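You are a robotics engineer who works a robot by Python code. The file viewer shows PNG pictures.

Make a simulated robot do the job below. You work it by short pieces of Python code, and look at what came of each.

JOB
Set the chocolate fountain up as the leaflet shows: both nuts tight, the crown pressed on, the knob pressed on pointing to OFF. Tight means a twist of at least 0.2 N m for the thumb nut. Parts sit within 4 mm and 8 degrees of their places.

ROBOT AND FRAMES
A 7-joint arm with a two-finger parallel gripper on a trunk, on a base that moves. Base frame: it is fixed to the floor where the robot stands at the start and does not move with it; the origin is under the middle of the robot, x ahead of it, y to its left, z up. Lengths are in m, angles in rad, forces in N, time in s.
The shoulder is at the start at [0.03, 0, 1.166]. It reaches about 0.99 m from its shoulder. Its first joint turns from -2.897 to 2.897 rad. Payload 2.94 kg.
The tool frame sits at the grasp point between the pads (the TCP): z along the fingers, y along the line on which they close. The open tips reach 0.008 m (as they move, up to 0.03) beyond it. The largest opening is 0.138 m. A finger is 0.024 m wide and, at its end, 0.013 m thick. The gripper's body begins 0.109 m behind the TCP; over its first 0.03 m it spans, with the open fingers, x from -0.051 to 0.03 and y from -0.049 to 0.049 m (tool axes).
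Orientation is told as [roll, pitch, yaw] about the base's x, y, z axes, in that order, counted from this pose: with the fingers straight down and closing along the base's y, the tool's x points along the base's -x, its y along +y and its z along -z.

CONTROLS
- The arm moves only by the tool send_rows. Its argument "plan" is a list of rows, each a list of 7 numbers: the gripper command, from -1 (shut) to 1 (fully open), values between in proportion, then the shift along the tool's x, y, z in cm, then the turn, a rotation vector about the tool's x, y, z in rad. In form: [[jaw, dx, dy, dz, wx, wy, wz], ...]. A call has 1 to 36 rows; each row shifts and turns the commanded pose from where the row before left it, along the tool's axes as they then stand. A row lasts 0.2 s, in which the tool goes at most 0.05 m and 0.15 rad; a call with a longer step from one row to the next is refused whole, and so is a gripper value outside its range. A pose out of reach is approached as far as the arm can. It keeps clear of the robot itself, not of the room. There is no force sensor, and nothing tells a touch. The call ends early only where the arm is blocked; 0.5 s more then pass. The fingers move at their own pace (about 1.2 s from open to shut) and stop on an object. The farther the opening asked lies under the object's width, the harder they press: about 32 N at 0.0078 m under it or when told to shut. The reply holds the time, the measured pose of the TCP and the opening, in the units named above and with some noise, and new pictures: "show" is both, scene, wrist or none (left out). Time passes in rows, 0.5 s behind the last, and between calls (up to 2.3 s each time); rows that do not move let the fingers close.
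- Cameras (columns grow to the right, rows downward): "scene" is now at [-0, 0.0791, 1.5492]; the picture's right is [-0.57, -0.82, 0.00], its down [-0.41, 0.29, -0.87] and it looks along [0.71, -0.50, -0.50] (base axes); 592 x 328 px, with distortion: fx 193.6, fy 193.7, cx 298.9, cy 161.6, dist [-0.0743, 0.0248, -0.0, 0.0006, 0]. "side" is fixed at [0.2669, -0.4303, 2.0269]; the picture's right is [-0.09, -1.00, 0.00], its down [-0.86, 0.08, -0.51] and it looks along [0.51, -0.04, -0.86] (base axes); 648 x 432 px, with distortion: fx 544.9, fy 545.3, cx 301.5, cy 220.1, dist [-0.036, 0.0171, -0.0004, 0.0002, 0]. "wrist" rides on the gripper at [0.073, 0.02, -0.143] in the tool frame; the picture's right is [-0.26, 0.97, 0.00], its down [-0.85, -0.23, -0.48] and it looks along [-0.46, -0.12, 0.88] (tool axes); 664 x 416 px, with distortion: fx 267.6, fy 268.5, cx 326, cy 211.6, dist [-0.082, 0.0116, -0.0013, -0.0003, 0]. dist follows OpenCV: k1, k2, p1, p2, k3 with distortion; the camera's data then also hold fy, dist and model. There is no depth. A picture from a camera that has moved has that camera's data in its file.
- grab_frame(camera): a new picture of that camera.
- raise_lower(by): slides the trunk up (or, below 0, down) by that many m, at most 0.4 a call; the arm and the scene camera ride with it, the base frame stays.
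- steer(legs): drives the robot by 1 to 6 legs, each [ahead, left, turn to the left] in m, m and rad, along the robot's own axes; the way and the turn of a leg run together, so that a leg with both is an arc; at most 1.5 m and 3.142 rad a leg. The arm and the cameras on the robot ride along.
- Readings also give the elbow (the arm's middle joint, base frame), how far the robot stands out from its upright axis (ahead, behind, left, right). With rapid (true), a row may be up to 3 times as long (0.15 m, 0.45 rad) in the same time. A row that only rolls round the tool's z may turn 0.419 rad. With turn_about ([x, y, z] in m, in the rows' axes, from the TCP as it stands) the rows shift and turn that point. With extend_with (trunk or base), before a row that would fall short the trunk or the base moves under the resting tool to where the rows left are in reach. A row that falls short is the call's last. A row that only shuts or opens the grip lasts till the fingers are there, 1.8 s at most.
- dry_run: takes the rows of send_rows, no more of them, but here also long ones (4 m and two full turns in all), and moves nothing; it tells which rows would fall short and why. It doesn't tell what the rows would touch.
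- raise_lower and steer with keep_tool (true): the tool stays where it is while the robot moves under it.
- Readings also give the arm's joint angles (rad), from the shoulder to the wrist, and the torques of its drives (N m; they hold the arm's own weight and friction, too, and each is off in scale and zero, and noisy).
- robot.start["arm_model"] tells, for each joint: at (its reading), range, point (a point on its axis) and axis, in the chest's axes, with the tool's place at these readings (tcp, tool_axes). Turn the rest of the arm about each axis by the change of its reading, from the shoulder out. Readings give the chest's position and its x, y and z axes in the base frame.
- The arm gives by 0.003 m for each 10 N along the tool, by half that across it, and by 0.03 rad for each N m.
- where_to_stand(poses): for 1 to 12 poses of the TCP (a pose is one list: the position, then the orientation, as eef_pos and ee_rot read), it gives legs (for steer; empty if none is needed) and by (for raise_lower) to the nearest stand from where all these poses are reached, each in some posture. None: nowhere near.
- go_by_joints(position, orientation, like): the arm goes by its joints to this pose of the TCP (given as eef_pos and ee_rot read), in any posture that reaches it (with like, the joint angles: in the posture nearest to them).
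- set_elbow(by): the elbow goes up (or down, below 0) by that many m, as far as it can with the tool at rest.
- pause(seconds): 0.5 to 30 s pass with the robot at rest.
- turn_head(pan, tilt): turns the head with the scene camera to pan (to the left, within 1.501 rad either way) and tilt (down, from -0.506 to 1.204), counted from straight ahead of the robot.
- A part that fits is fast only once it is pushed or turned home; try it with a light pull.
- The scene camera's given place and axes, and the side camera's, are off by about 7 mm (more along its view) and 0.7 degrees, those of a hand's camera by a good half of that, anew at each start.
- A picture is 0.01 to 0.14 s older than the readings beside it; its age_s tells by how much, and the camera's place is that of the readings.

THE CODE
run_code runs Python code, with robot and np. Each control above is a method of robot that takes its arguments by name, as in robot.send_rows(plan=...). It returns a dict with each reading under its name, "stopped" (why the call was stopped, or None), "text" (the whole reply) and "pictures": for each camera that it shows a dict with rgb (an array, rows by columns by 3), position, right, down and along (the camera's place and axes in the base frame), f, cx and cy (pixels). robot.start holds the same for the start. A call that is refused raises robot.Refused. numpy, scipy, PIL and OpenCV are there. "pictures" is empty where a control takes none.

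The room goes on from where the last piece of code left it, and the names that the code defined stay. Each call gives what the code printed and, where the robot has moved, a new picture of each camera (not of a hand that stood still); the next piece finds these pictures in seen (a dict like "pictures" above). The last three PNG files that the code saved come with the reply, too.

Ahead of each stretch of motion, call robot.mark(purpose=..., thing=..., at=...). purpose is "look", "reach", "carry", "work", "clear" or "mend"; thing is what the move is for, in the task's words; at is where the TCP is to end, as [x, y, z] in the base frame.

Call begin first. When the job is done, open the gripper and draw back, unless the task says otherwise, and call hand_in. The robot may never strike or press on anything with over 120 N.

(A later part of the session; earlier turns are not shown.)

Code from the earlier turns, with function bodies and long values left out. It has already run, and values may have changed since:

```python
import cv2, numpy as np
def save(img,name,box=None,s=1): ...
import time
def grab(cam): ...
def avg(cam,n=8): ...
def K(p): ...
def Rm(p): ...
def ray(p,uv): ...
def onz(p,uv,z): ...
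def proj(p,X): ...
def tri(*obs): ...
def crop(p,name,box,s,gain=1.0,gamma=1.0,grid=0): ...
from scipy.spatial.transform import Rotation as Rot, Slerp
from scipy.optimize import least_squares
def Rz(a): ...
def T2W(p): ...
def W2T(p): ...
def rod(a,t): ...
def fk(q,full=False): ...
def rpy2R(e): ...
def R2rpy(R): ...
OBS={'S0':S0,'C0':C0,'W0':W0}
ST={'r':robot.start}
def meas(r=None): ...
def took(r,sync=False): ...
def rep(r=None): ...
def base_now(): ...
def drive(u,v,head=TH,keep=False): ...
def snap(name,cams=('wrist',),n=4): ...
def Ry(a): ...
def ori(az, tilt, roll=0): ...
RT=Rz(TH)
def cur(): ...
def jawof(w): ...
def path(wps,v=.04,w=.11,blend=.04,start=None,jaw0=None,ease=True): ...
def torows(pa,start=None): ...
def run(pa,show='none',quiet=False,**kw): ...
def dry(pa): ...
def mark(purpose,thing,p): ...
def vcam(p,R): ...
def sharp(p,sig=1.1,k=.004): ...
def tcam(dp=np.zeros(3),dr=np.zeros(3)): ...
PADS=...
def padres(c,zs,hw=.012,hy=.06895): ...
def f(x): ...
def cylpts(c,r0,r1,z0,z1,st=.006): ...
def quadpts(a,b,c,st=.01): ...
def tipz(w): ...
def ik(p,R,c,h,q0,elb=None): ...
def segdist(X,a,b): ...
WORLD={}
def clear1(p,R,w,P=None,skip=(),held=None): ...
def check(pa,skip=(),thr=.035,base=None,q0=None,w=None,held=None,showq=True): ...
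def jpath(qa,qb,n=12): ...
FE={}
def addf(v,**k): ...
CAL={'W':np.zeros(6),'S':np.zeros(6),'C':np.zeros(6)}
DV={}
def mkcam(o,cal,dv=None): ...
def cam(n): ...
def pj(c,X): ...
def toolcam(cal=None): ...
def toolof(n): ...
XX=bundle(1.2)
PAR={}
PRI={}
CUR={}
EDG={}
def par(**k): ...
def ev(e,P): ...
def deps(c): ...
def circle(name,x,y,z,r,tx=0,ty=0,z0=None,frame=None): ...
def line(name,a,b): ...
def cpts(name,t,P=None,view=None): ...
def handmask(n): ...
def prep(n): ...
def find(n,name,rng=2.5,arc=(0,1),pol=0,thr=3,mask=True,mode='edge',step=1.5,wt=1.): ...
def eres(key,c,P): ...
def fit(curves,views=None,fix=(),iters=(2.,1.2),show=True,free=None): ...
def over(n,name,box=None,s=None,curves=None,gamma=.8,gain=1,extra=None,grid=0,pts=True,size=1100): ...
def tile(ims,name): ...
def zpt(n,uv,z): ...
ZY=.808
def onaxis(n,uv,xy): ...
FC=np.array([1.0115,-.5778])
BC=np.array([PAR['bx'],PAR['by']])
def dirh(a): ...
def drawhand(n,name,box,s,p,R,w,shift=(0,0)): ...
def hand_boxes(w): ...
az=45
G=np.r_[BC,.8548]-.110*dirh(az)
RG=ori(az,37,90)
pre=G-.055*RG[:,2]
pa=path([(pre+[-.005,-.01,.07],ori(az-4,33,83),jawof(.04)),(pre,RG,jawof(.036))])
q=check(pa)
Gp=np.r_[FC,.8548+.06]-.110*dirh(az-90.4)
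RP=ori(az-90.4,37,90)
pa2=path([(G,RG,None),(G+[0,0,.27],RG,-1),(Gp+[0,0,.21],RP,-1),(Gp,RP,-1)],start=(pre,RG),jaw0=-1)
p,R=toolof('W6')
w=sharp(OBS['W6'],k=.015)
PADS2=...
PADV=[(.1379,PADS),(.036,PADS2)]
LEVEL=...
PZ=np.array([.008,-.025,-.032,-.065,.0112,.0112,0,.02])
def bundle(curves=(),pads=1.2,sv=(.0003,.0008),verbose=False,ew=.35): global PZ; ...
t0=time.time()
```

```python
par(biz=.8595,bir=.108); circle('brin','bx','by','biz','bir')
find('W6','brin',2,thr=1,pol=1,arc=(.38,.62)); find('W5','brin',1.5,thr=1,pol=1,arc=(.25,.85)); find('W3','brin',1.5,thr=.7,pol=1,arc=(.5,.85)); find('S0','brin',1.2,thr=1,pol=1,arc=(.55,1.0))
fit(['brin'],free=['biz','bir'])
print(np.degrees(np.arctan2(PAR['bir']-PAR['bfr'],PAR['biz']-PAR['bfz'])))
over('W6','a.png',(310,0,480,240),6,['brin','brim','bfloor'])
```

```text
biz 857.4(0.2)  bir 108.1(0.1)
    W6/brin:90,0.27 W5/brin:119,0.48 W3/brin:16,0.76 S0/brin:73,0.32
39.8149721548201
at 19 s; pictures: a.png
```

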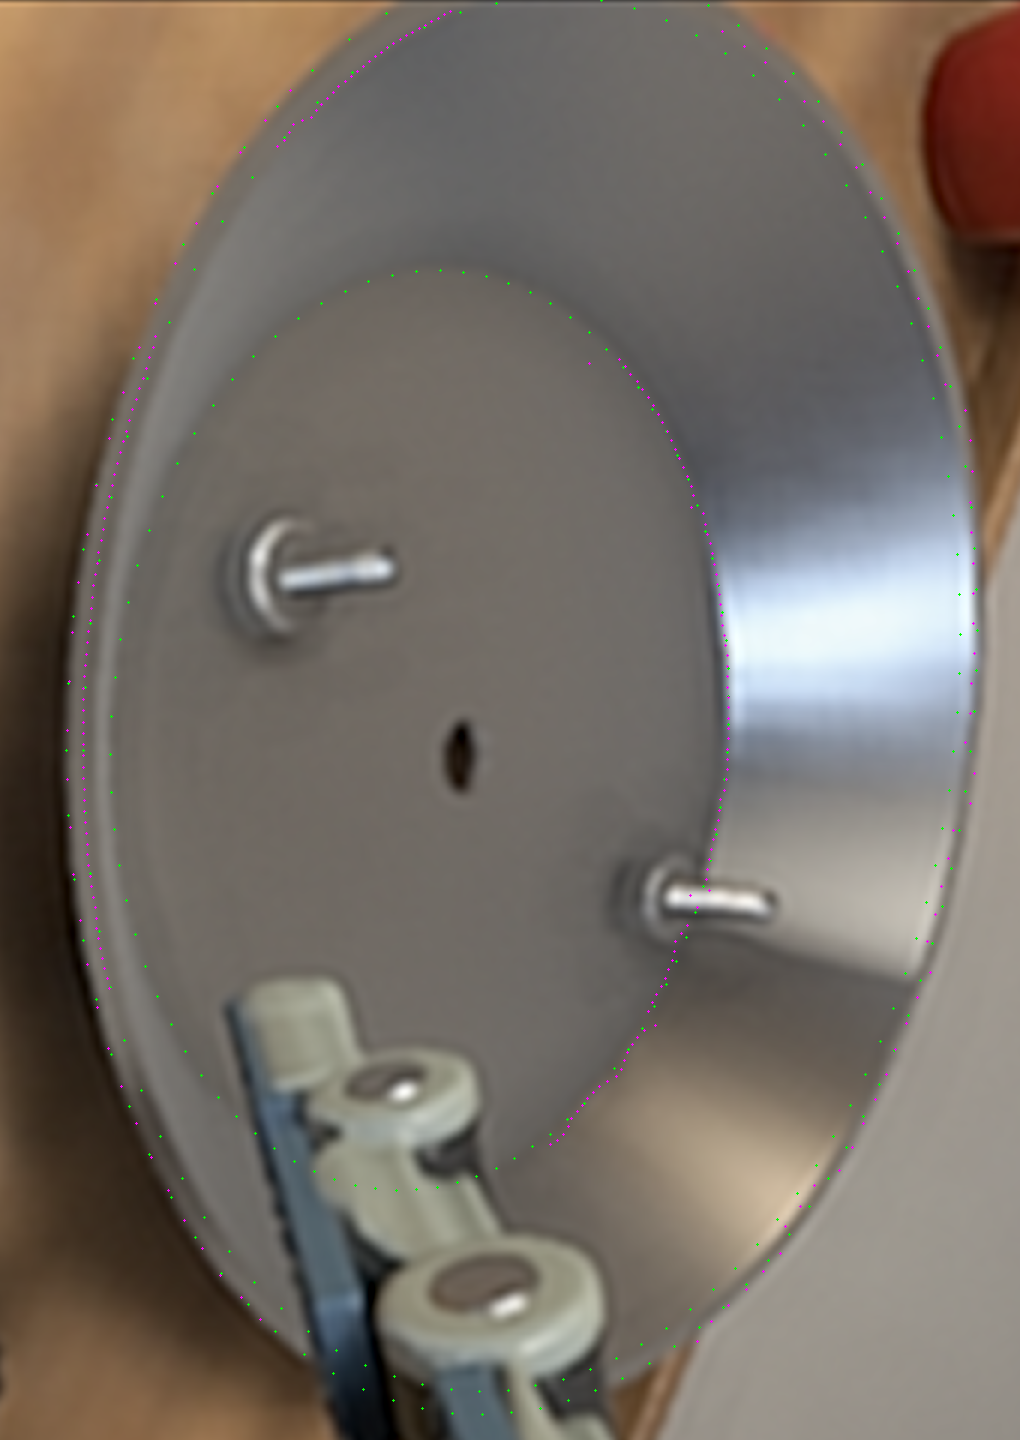

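```python
def anchor(n):
    p,R=toolof(n); ST['p'],ST['R']=T2W(p),RT@R
def look(name,cams=('wrist',),n=6):
    snap(name,cams,n); p,R=toolof('W'+name); print('W'+name,'tool',p,'tool-cmd',((p-cur()[0])*1e3).round(1),(Rot.from_matrix(R@cur()[1].T).as_rotvec()*1e3).round(1)); anchor('W'+name)
def grip(j):
    p,R=cur(); return [(p,R,j)]
def plus(pa,j): return pa+[(pa[-1][0],pa[-1][1],j)]
anchor('W6')
BC=np.array([PAR['bx'],PAR['by']]); az=45
G=np.r_[BC,.859]-.110*dirh(az); RG=ori(az,38.5,90)
pa=path([(G,RG,None,.02)]); check(pa)
mark('reach','bowl',G)
r=run(plus(pa,-1))
look('7')
over('W7','a.png',(150,0,560,330),4,['brim','bfloor','wtop'])
```

```text
rows 5 ik err 0.0000 reach 0.570 q [0.33 1.1  0.54 1.48 0.28 0.22 0.36] {'tray': (8, 'tip', 4), 'table': (16, 'tip', 4), 'bowl': (16, 'tip', 4), 'tube': (23, 'cam', 4), 'nut2': (31, 'fing', 4), 'white': (33, 'fing', 3)}
t 21.2 stopped None tcp(T) [ 0.9371 -0.1382  0.859 ] err mm [1.8 1.9 0. ] rad [ 0.005 -0.002 -0.001] w 0.002 
  q [0.33, 1.1, 0.541, 1.475, 0.281, 0.211, 0.356] tau [0.28, -20.22, 4.64, -5.25, 0.11, -0.1, -0.15] chest [ 0.2234 -0.2711  1.1667] elbow [ 0.5738 -0.3632  1.3033]
W7 tool [ 0.9365 -0.1373  0.8594] tool-cmd [1.2 2.8 0.4] [ 2.9 -1.4 -1. ]
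at 21 s; pictures: scene, wrist, side, a.png
```

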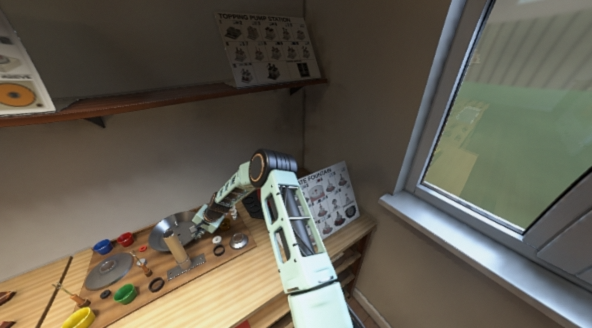

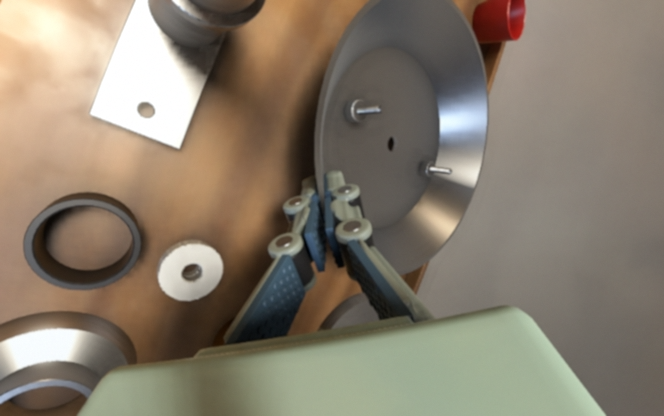

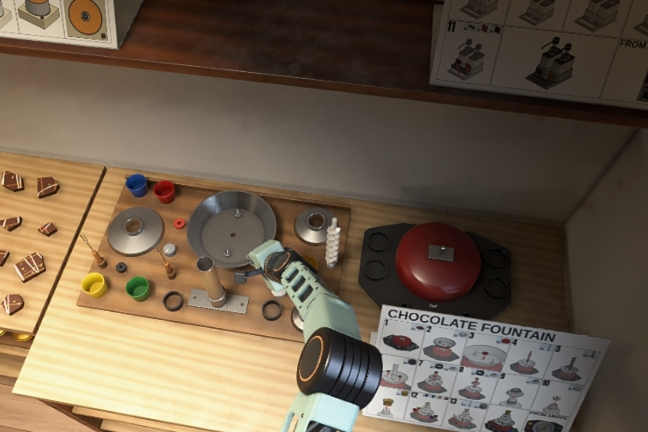

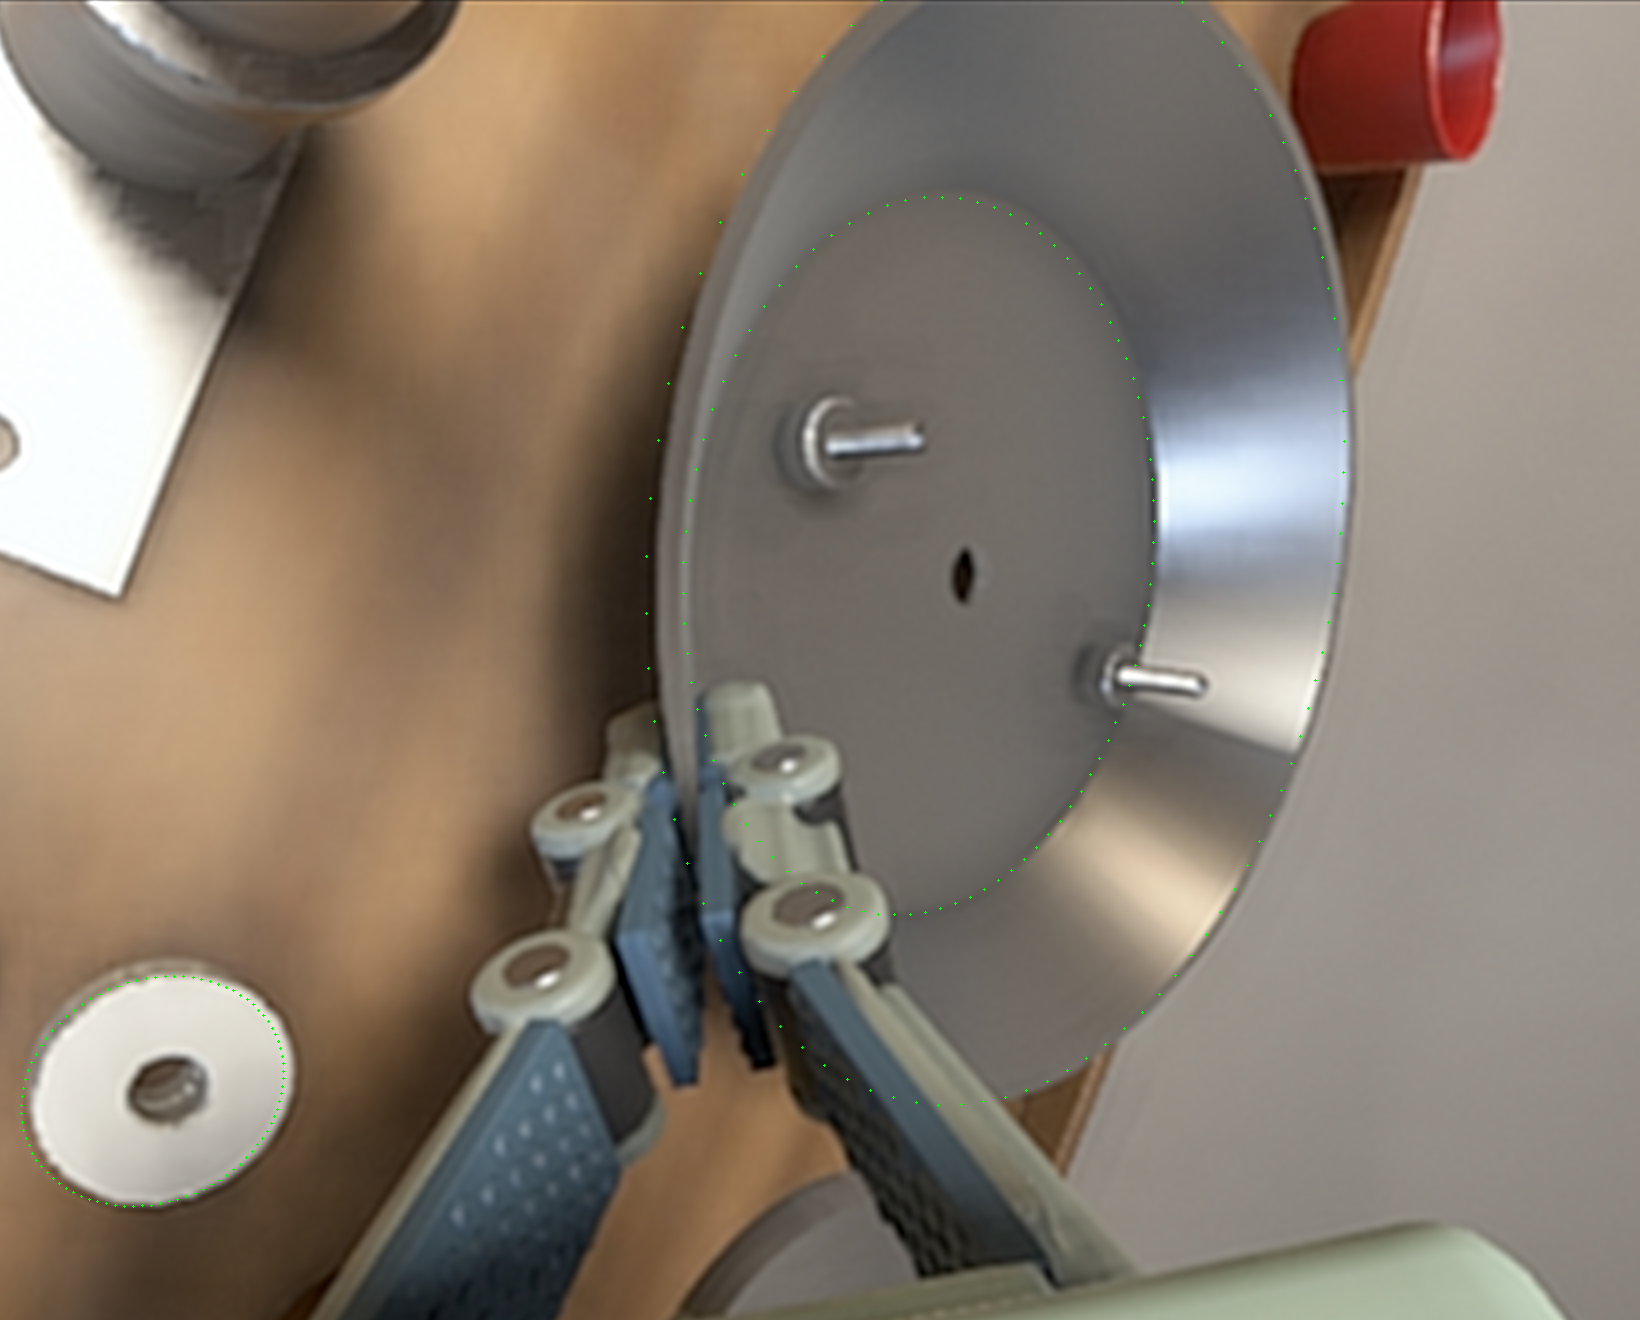

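```python
print(W2T(seen['wrist']['position']),W2T(OBS['W7']['position']),seen['wrist']['along'],OBS['W7']['along'],seen['wrist'].get('age_s'))
snap('7b'); print(W2T(OBS['W7b']['position']),OBS['W7b']['along'])
g=lambda o:cv2.cvtColor(o['rgbf'],cv2.COLOR_RGB2GRAY)
for box in [(140,225,240,315),(85,60,200,155),(340,90,460,190)]:
    x0,y0,x1,y1=box; print(cv2.phaseCorrelate(g(OBS['W7'])[y0:y1,x0:x1],g(OBS['W7b'])[y0:y1,x0:x1],cv2.createHanningWindow((x1-x0,y1-y0),cv2.CV_32F)))
over('W7b','a.png',(0,0,520,416),3,['brim','bfloor','wtop'],extra=[np.array([XX[k] for k in ['flR','flc1','flc2','white','ring2','studN','studF','bhole']])])
```

```text
[ 0.8326 -0.1387  0.9827] [ 0.8326 -0.1387  0.9827] [ 0.6237 -0.1611 -0.7649] [ 0.6237 -0.1611 -0.7649] 0.114
[ 0.8326 -0.1387  0.9827] [ 0.6237 -0.1611 -0.7649]
((0.028303752709270213, -0.05553343050960535), 0.879791299396091)
((0.00014545129449317074, -0.0017942697291957188), 0.8933286438385646)
((-0.010072994407593683, 0.022712302035429843), 0.8736842517852783)
at 21 s; pictures: a.png
```

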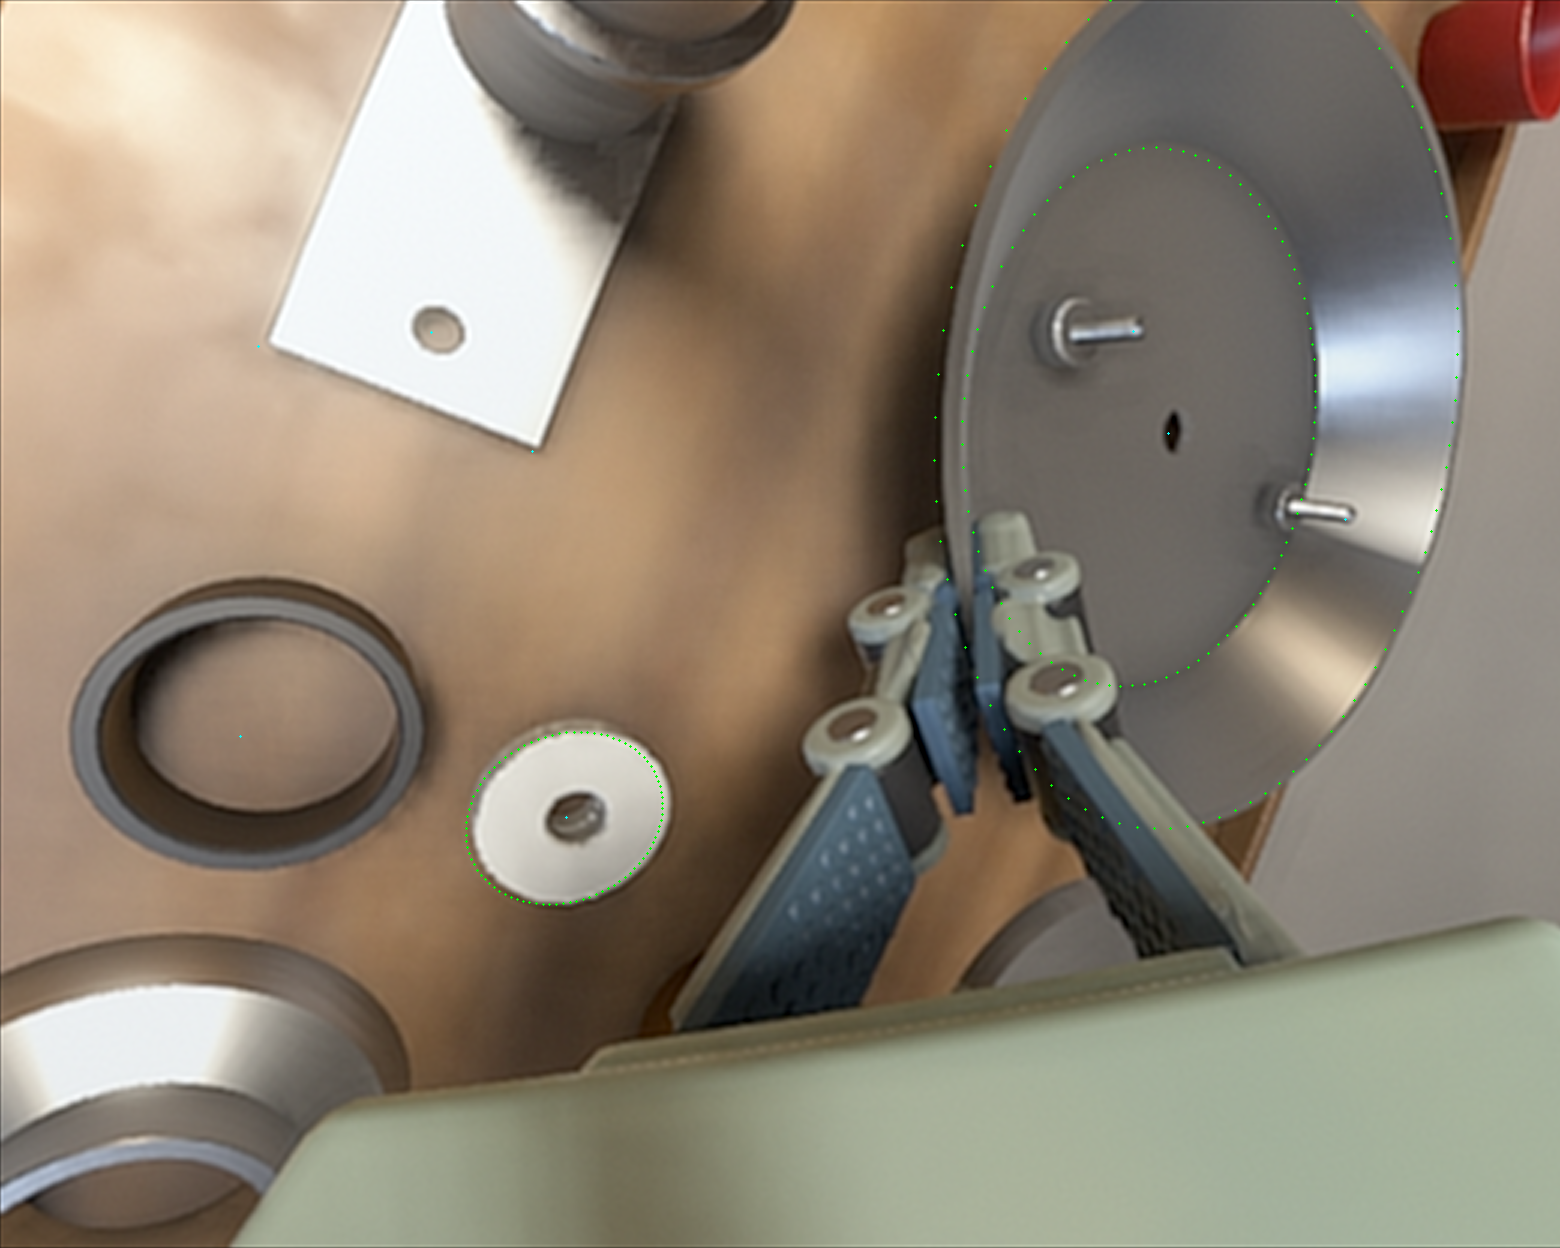

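```python
p,R=cur()
HB=(WORLD['bowl']-np.r_[np.array([1.0166,-.0642])-BC,-.004]-p)@R
HB=np.vstack([HB,(cylpts(BC,.04,.04,.811,.818)-p)@R])
del WORLD['bowl']
WORLD['auger']=np.vstack([cylpts(XX['auger'],.016,.016,ZY,1.0),cylpts(XX['auger'],.005,.005,1.0,1.032)])
M1=(np.array([.905,-.27,1.115]),ori(10,38.5,90),-1)
pa=path([(p+[0,0,.04],R,-1,.02),(p+[0,-.01,.20],R,-1),M1]); check(pa,held=HB,skip=('tray','table'))
mark('carry','bowl',np.r_[FC,.915]-.11*dirh(-45))
r=run(pa)
```

```text
rows 14 ik err 0.0002 reach 0.570 q [0.14 0.4  0.1  1.73 0.29 0.37 1.1 ] {'tube': (21, 'cam', 0)}
t 24.6 stopped None tcp(T) [ 0.9062 -0.2709  1.114 ] err mm [ 1.2 -0.9 -1. ] rad [0.003 0.005 0.004] w 0.002 
  q [0.169, 0.405, 0.133, 1.73, 0.281, 0.372, 1.101] tau [0.15, -18.64, 1.13, -11.47, 0.3, -2.0, -0.04] chest [ 0.2238 -0.2711  1.1662] elbow [ 0.4246 -0.2979  1.484 ]
at 25 s; pictures: scene, wrist, side
```

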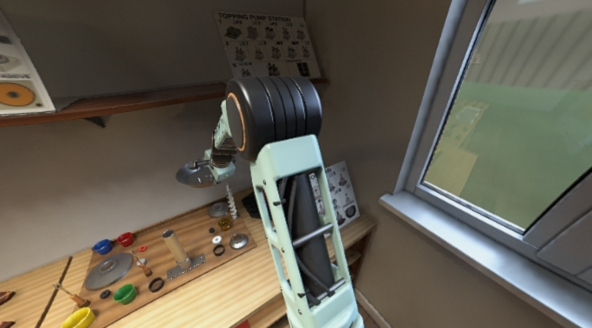

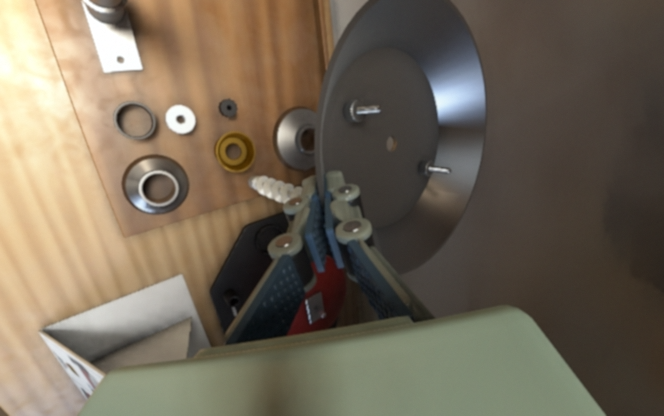

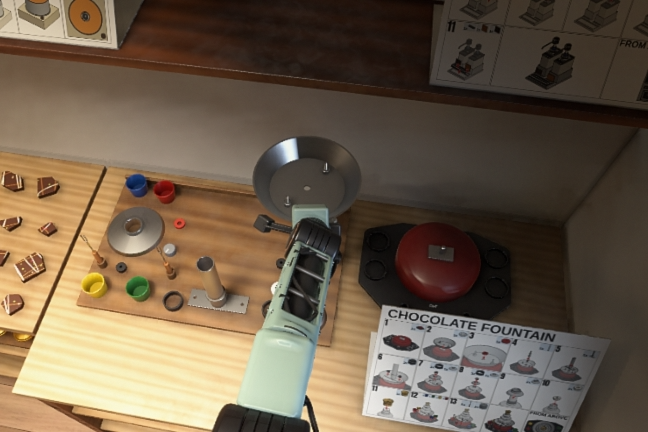

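```python
look('8',('wrist','side'),n=10)
p7,R7=toolof('W7'); p8,R8=toolof('W8')
c0=p8+R8@R7.T@(np.r_[BC,PAR['bfz']]-p7); print(c0)
par(hx=c0[0],hy=c0[1],hz=c0[2],htx=(0,.1),hty=(0,.1))
DZ=PAR['brz']-PAR['bfz']
circle('hrim','hx','hy',['hz',DZ],PAR['brr'],'htx','hty','hz'); circle('hfloor','hx','hy','hz',PAR['bfr'],'htx','hty','hz')
find('W8','hrim',4,thr=1.5); find('W8','hfloor',4,thr=1.,arc=(-.3,.22))
fit(['hrim','hfloor'],views=['W8'])
find('S8','hrim',3,thr=1.5,arc=(-.38,.42)); find('S8','hfloor',3,thr=1.,arc=(-.3,.3))
fit(['hrim','hfloor'],views=['S8'])
fit(['hrim','hfloor'],views=['W8','S8'])
over('W8','a.png',curves=['hrim','hfloor'],gamma=.6,grid=10); over('S8','b.png',curves=['hrim','hfloor'],grid=10)
over('W8','c.png',(70,0,360,330),4,curves=['wtop'],extra=[np.array([XX[k] for k in ['flR','flc1','flc2','white','ring2','nut2','t3','t2','trayFR','foot','lBL','sockL','kFL','kFR','kBL','kBR','spin']])],grid=10)
```

```text
W8 tool [ 0.9063 -0.2732  1.1157] tool-cmd [ 1.3 -3.2  0.7] [2.7 2.8 4.5]
[ 1.0117 -0.255   1.0787]
htx -4.6(1.8)  hty 17.1(1.5)  hx 1013.0(0.3)  hy -253.7(0.1)  hz 1078.7(0.2)
    W8/hrim:72,0.36 W8/hfloor:113,0.14
htx -1.6(3.5)  hty 23.0(4.5)  hx 1009.9(1.0)  hy -254.2(0.2)  hz 1079.5(1.4)
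    S8/hrim:119,0.15 S8/hfloor:83,0.09
htx 8.5(1.3)  hty 27.3(1.3)  hx 1009.0(0.3)  hy -254.2(0.1)  hz 1081.5(0.2)
    W8/hrim:69,0.31 W8/hfloor:107,0.29 S8/hrim:119,0.15 S8/hfloor:83,0.26
at 25 s; pictures: a.png, b.png, c.png
```

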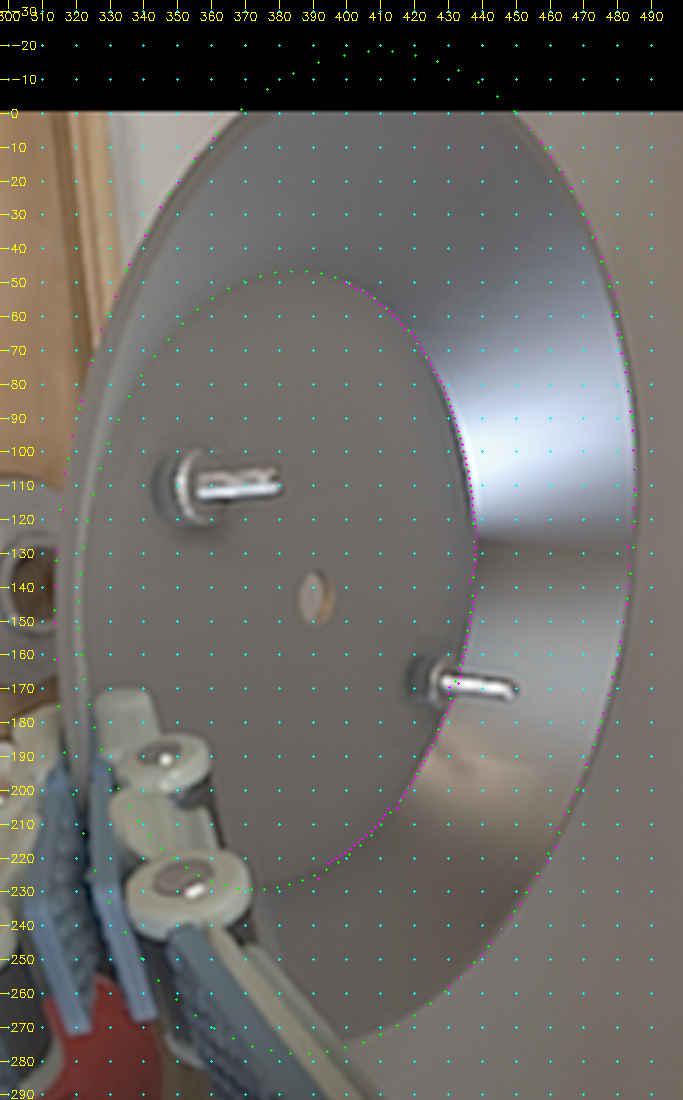

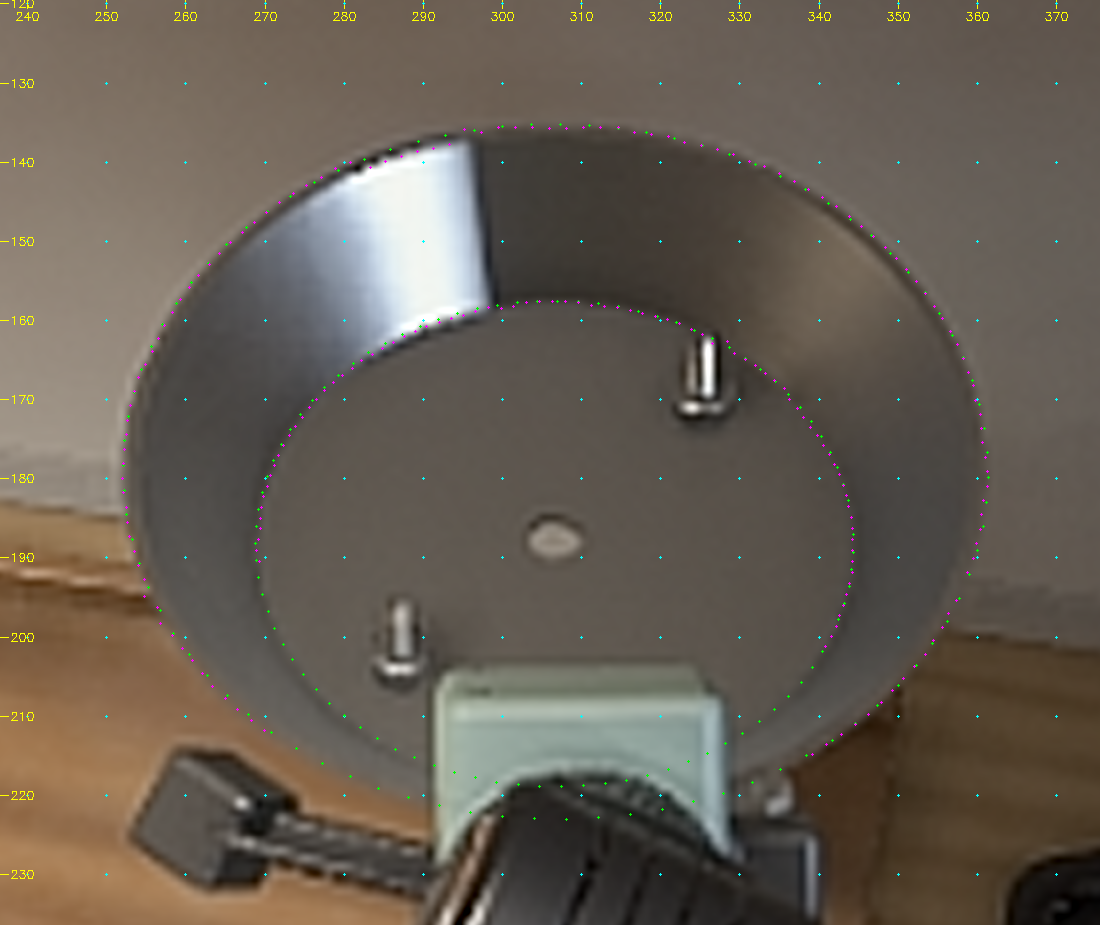

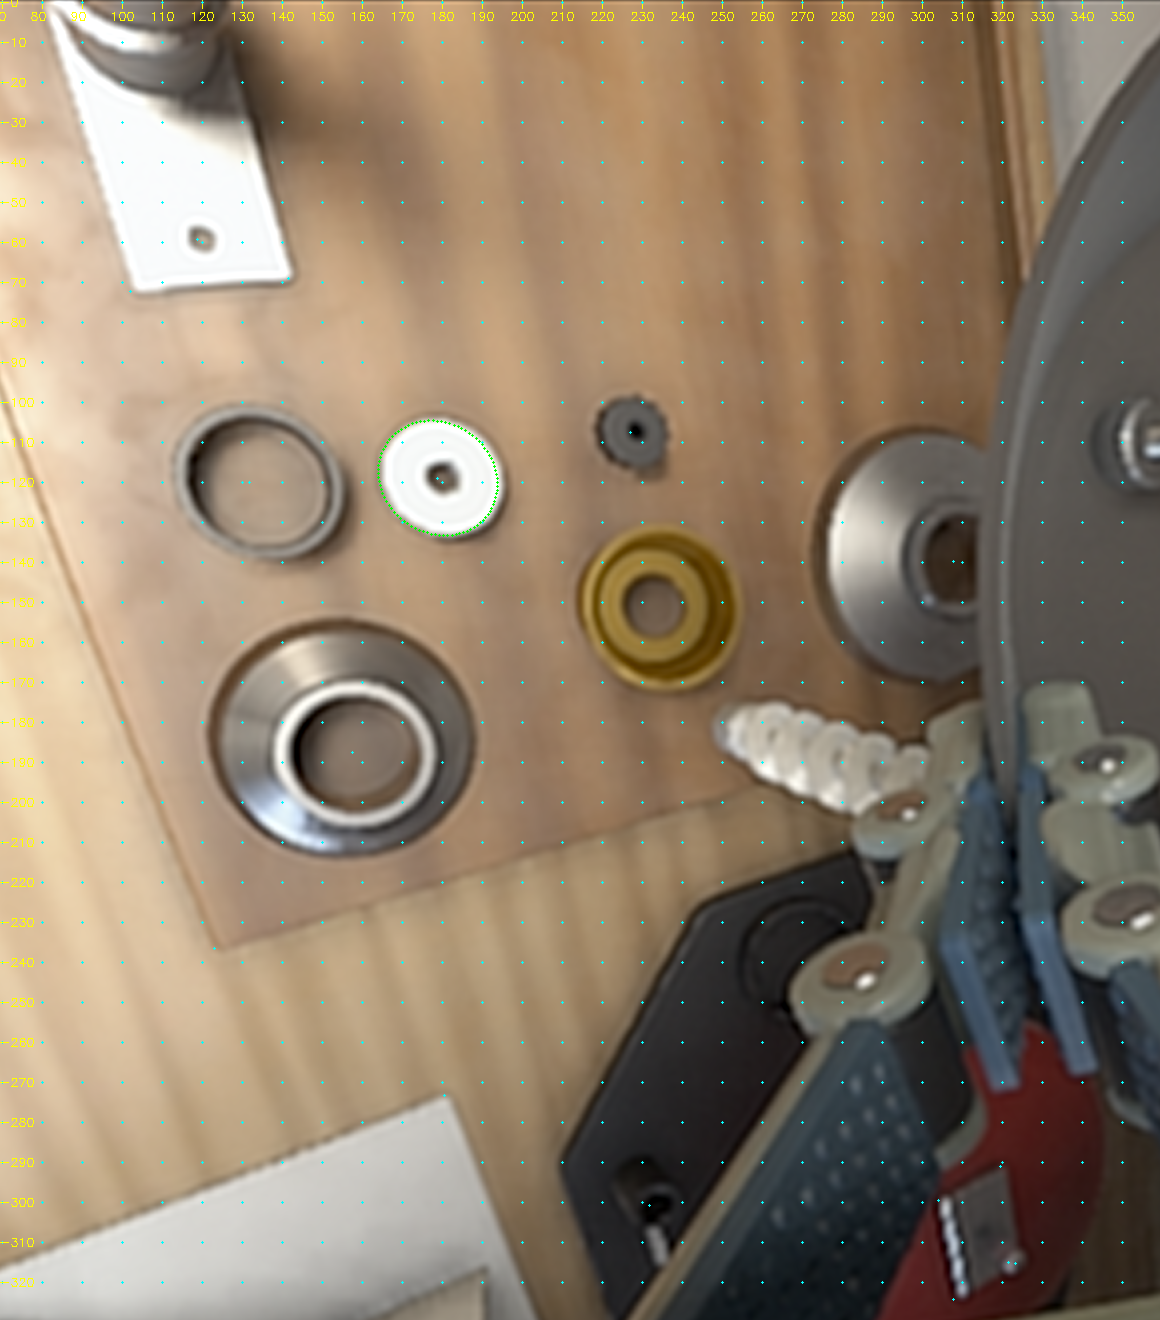

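```python
addf('W8',white=(179.7,118.7),nut2=(228.2,107.2),flR=(119.9,59),flc1=(101.7,72.8),flc2=(143,69.3),t3=(158.3,188),trayFR=(124,237),foot=(181.5,272.6),spin=(322.5,314.5),kFL=(304.3,298.5),kFR=(309.8,324.3),kBL=(320.5,290.8),kBR=(325.5,316),sockL=(233.3,301))
addf('W7',white=(191.7,272),flR=(146,109.5),flc1=(89,114.3),flc2=(180.3,149.3))
for k in ['ring2']: FE.pop(k)
par(r2x=.826,r2y=-.197,r2z=.828,r2r=.0235,r2i=.0195); circle('r2top','r2x','r2y','r2z','r2r'); circle('r2in','r2x','r2y','r2z','r2i')
par(t3x=.8296,t3y=-.285,t3hz=.838,t3hr=.0235,t3i=.0195,t3z=.812,t3r=.0415); circle('t3in','t3x','t3y','t3hz','t3i')
par(crx=.941,cry=-.261,crz=.846,crr=.027); circle('crrim','crx','cry','crz','crr')
ims=[over(v,None,curves=['r2top','r2in','t3hub','t3in','t3rim','crrim','wtop'],size=800) for v in ['W5','W8']]; tile(ims,'a.png')
ims=[over(v,None,curves=['r2top','r2in','t3hub','t3in','t3rim','wtop'],size=800) for v in ['W6','W7']]; tile(ims,'b.png')
```

```text
at 25 s; pictures: a.png, b.png
```

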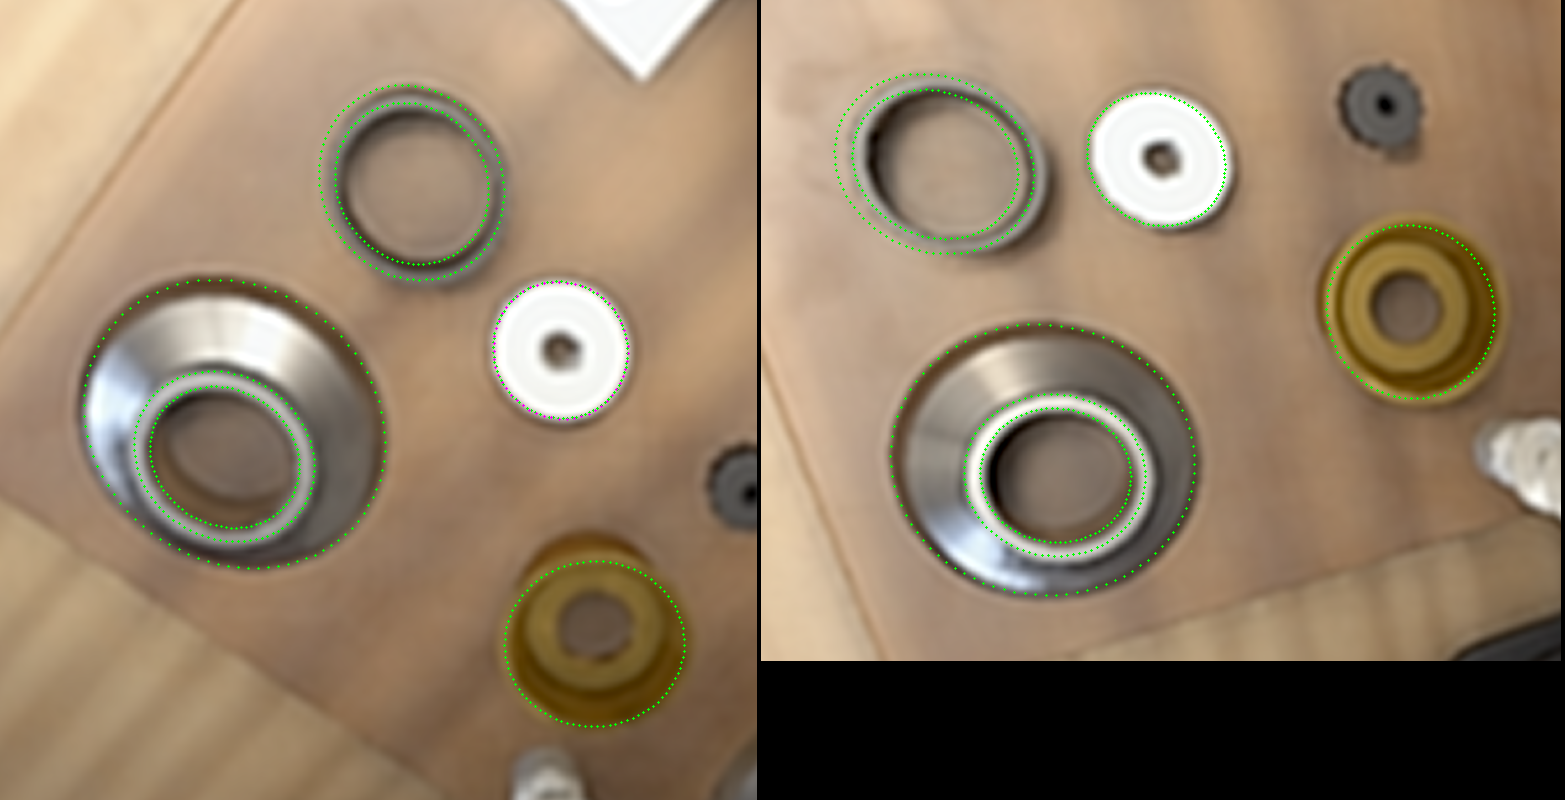

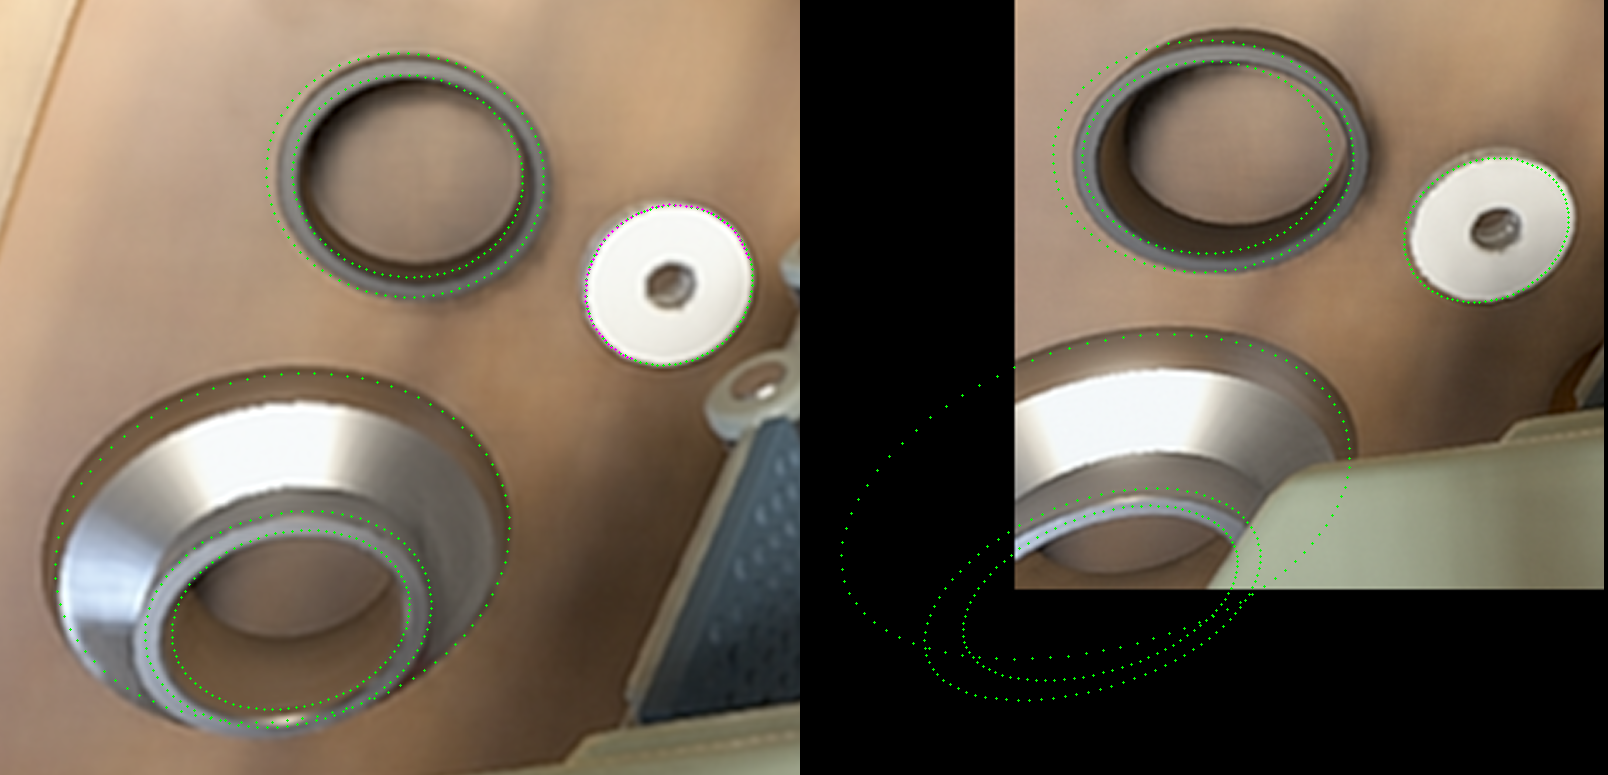

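```python
def refind(curves,rng=1.5):
    for k in list(EDG):
        if k[1] in curves: find(*k,rng=rng,**EDG[k]['kw'])
bundle(['brim','bfloor','wtop'],sv=(.0007,.0013))
par(r2x=.8275,r2y=-.197,r2z=.826,r2i=.019,t3hz=.8395,t3i=.019)
for v in ['W5','W6','W7','W8','S0']: find(v,'r2in',2.5,pol=1,thr=3)
for v in ['W3','W5','W6','W8','S0']: find(v,'t3in',2.5,pol=1,thr=4)
for v in ['W7','W8']: find(v,'wtop',2,pol=-1,thr=8)
fit(['r2in','t3in'])
# base: sockets, seats, key plate
for k in ['sockL','sockR']:
    par(**{k+'x':XX[k][0],k+'y':XX[k][1]}); circle(k,k+'x',k+'y','sockz','sockr')
par(sockz=XX['sockL'][2],sockr=.0075)
for k in ['seatLF','seatLB','seatRF','seatRB']:
    par(**{k+'x':XX[k][0],k+'y':XX[k][1]}); circle(k,k+'x',k+'y','seatz','seatr')
par(seatz=.8145,seatr=.0265)
for k in ['kFL','kFR','kBL','kBR']: par(**{k+'x':XX[k][0],k+'y':XX[k][1]})
par(kz=XX['kFL'][2])
for a,b in [('kFL','kFR'),('kFR','kBR'),('kBR','kBL'),('kBL','kFL')]: line(a+b,(a+'x',a+'y','kz'),(b+'x',b+'y','kz'))
KEY=['kFLkFR','kFRkBR','kBRkBL','kBLkFL']; SEAT=['seatLF','seatLB','seatRF','seatRB']
over('W4','a.png',(190,0,480,260),5.5,KEY+SEAT+['sockL','sockR'],gamma=.6)
over('W3','b.png',(250,80,430,215),8,KEY+SEAT+['sockL','sockR'],gamma=.6)
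over('S0','c.png',(350,215,520,320),9,KEY+SEAT+['sockL','sockR'],gamma=.6)
```

```text
W [ 1.6546  1.5951 -5.7809  1.6126 -2.7457 -2.6955] +- [0.2 0.4 0.8 1.2 1.1 1. ] tool frame [  73.4684   20.7488 -148.5937] 
S [  4.4841  -4.706   -0.2748   4.1262 -10.3481   7.0593] pads [  8.0538 -24.9512 -31.8459 -65.1713  11.4157  11.3049   1.3458  21.4303] cost 154.11345418773794 1229
r2i 19.5(0.1)  r2x 827.7(0.0)  r2y -196.9(0.1)  r2z 829.2(0.3)  t3hz 840.9(0.2)  t3i 20.2(0.0)  t3x 829.6(0.1)  t3y -285.0(0.1)
    W5/r2in:43,0.49 W6/r2in:63,0.41 W7/r2in:72,0.27 W8/r2in:39,0.64 S0/r2in:16,0.66 W3/t3in:46,0.17 W5/t3in:60,0.27 W6/t3in:99,0.23 W8/t3in:67,0.32 S0/t3in:35,0.11
at 25 s; pictures: a.png, b.png, c.png
```

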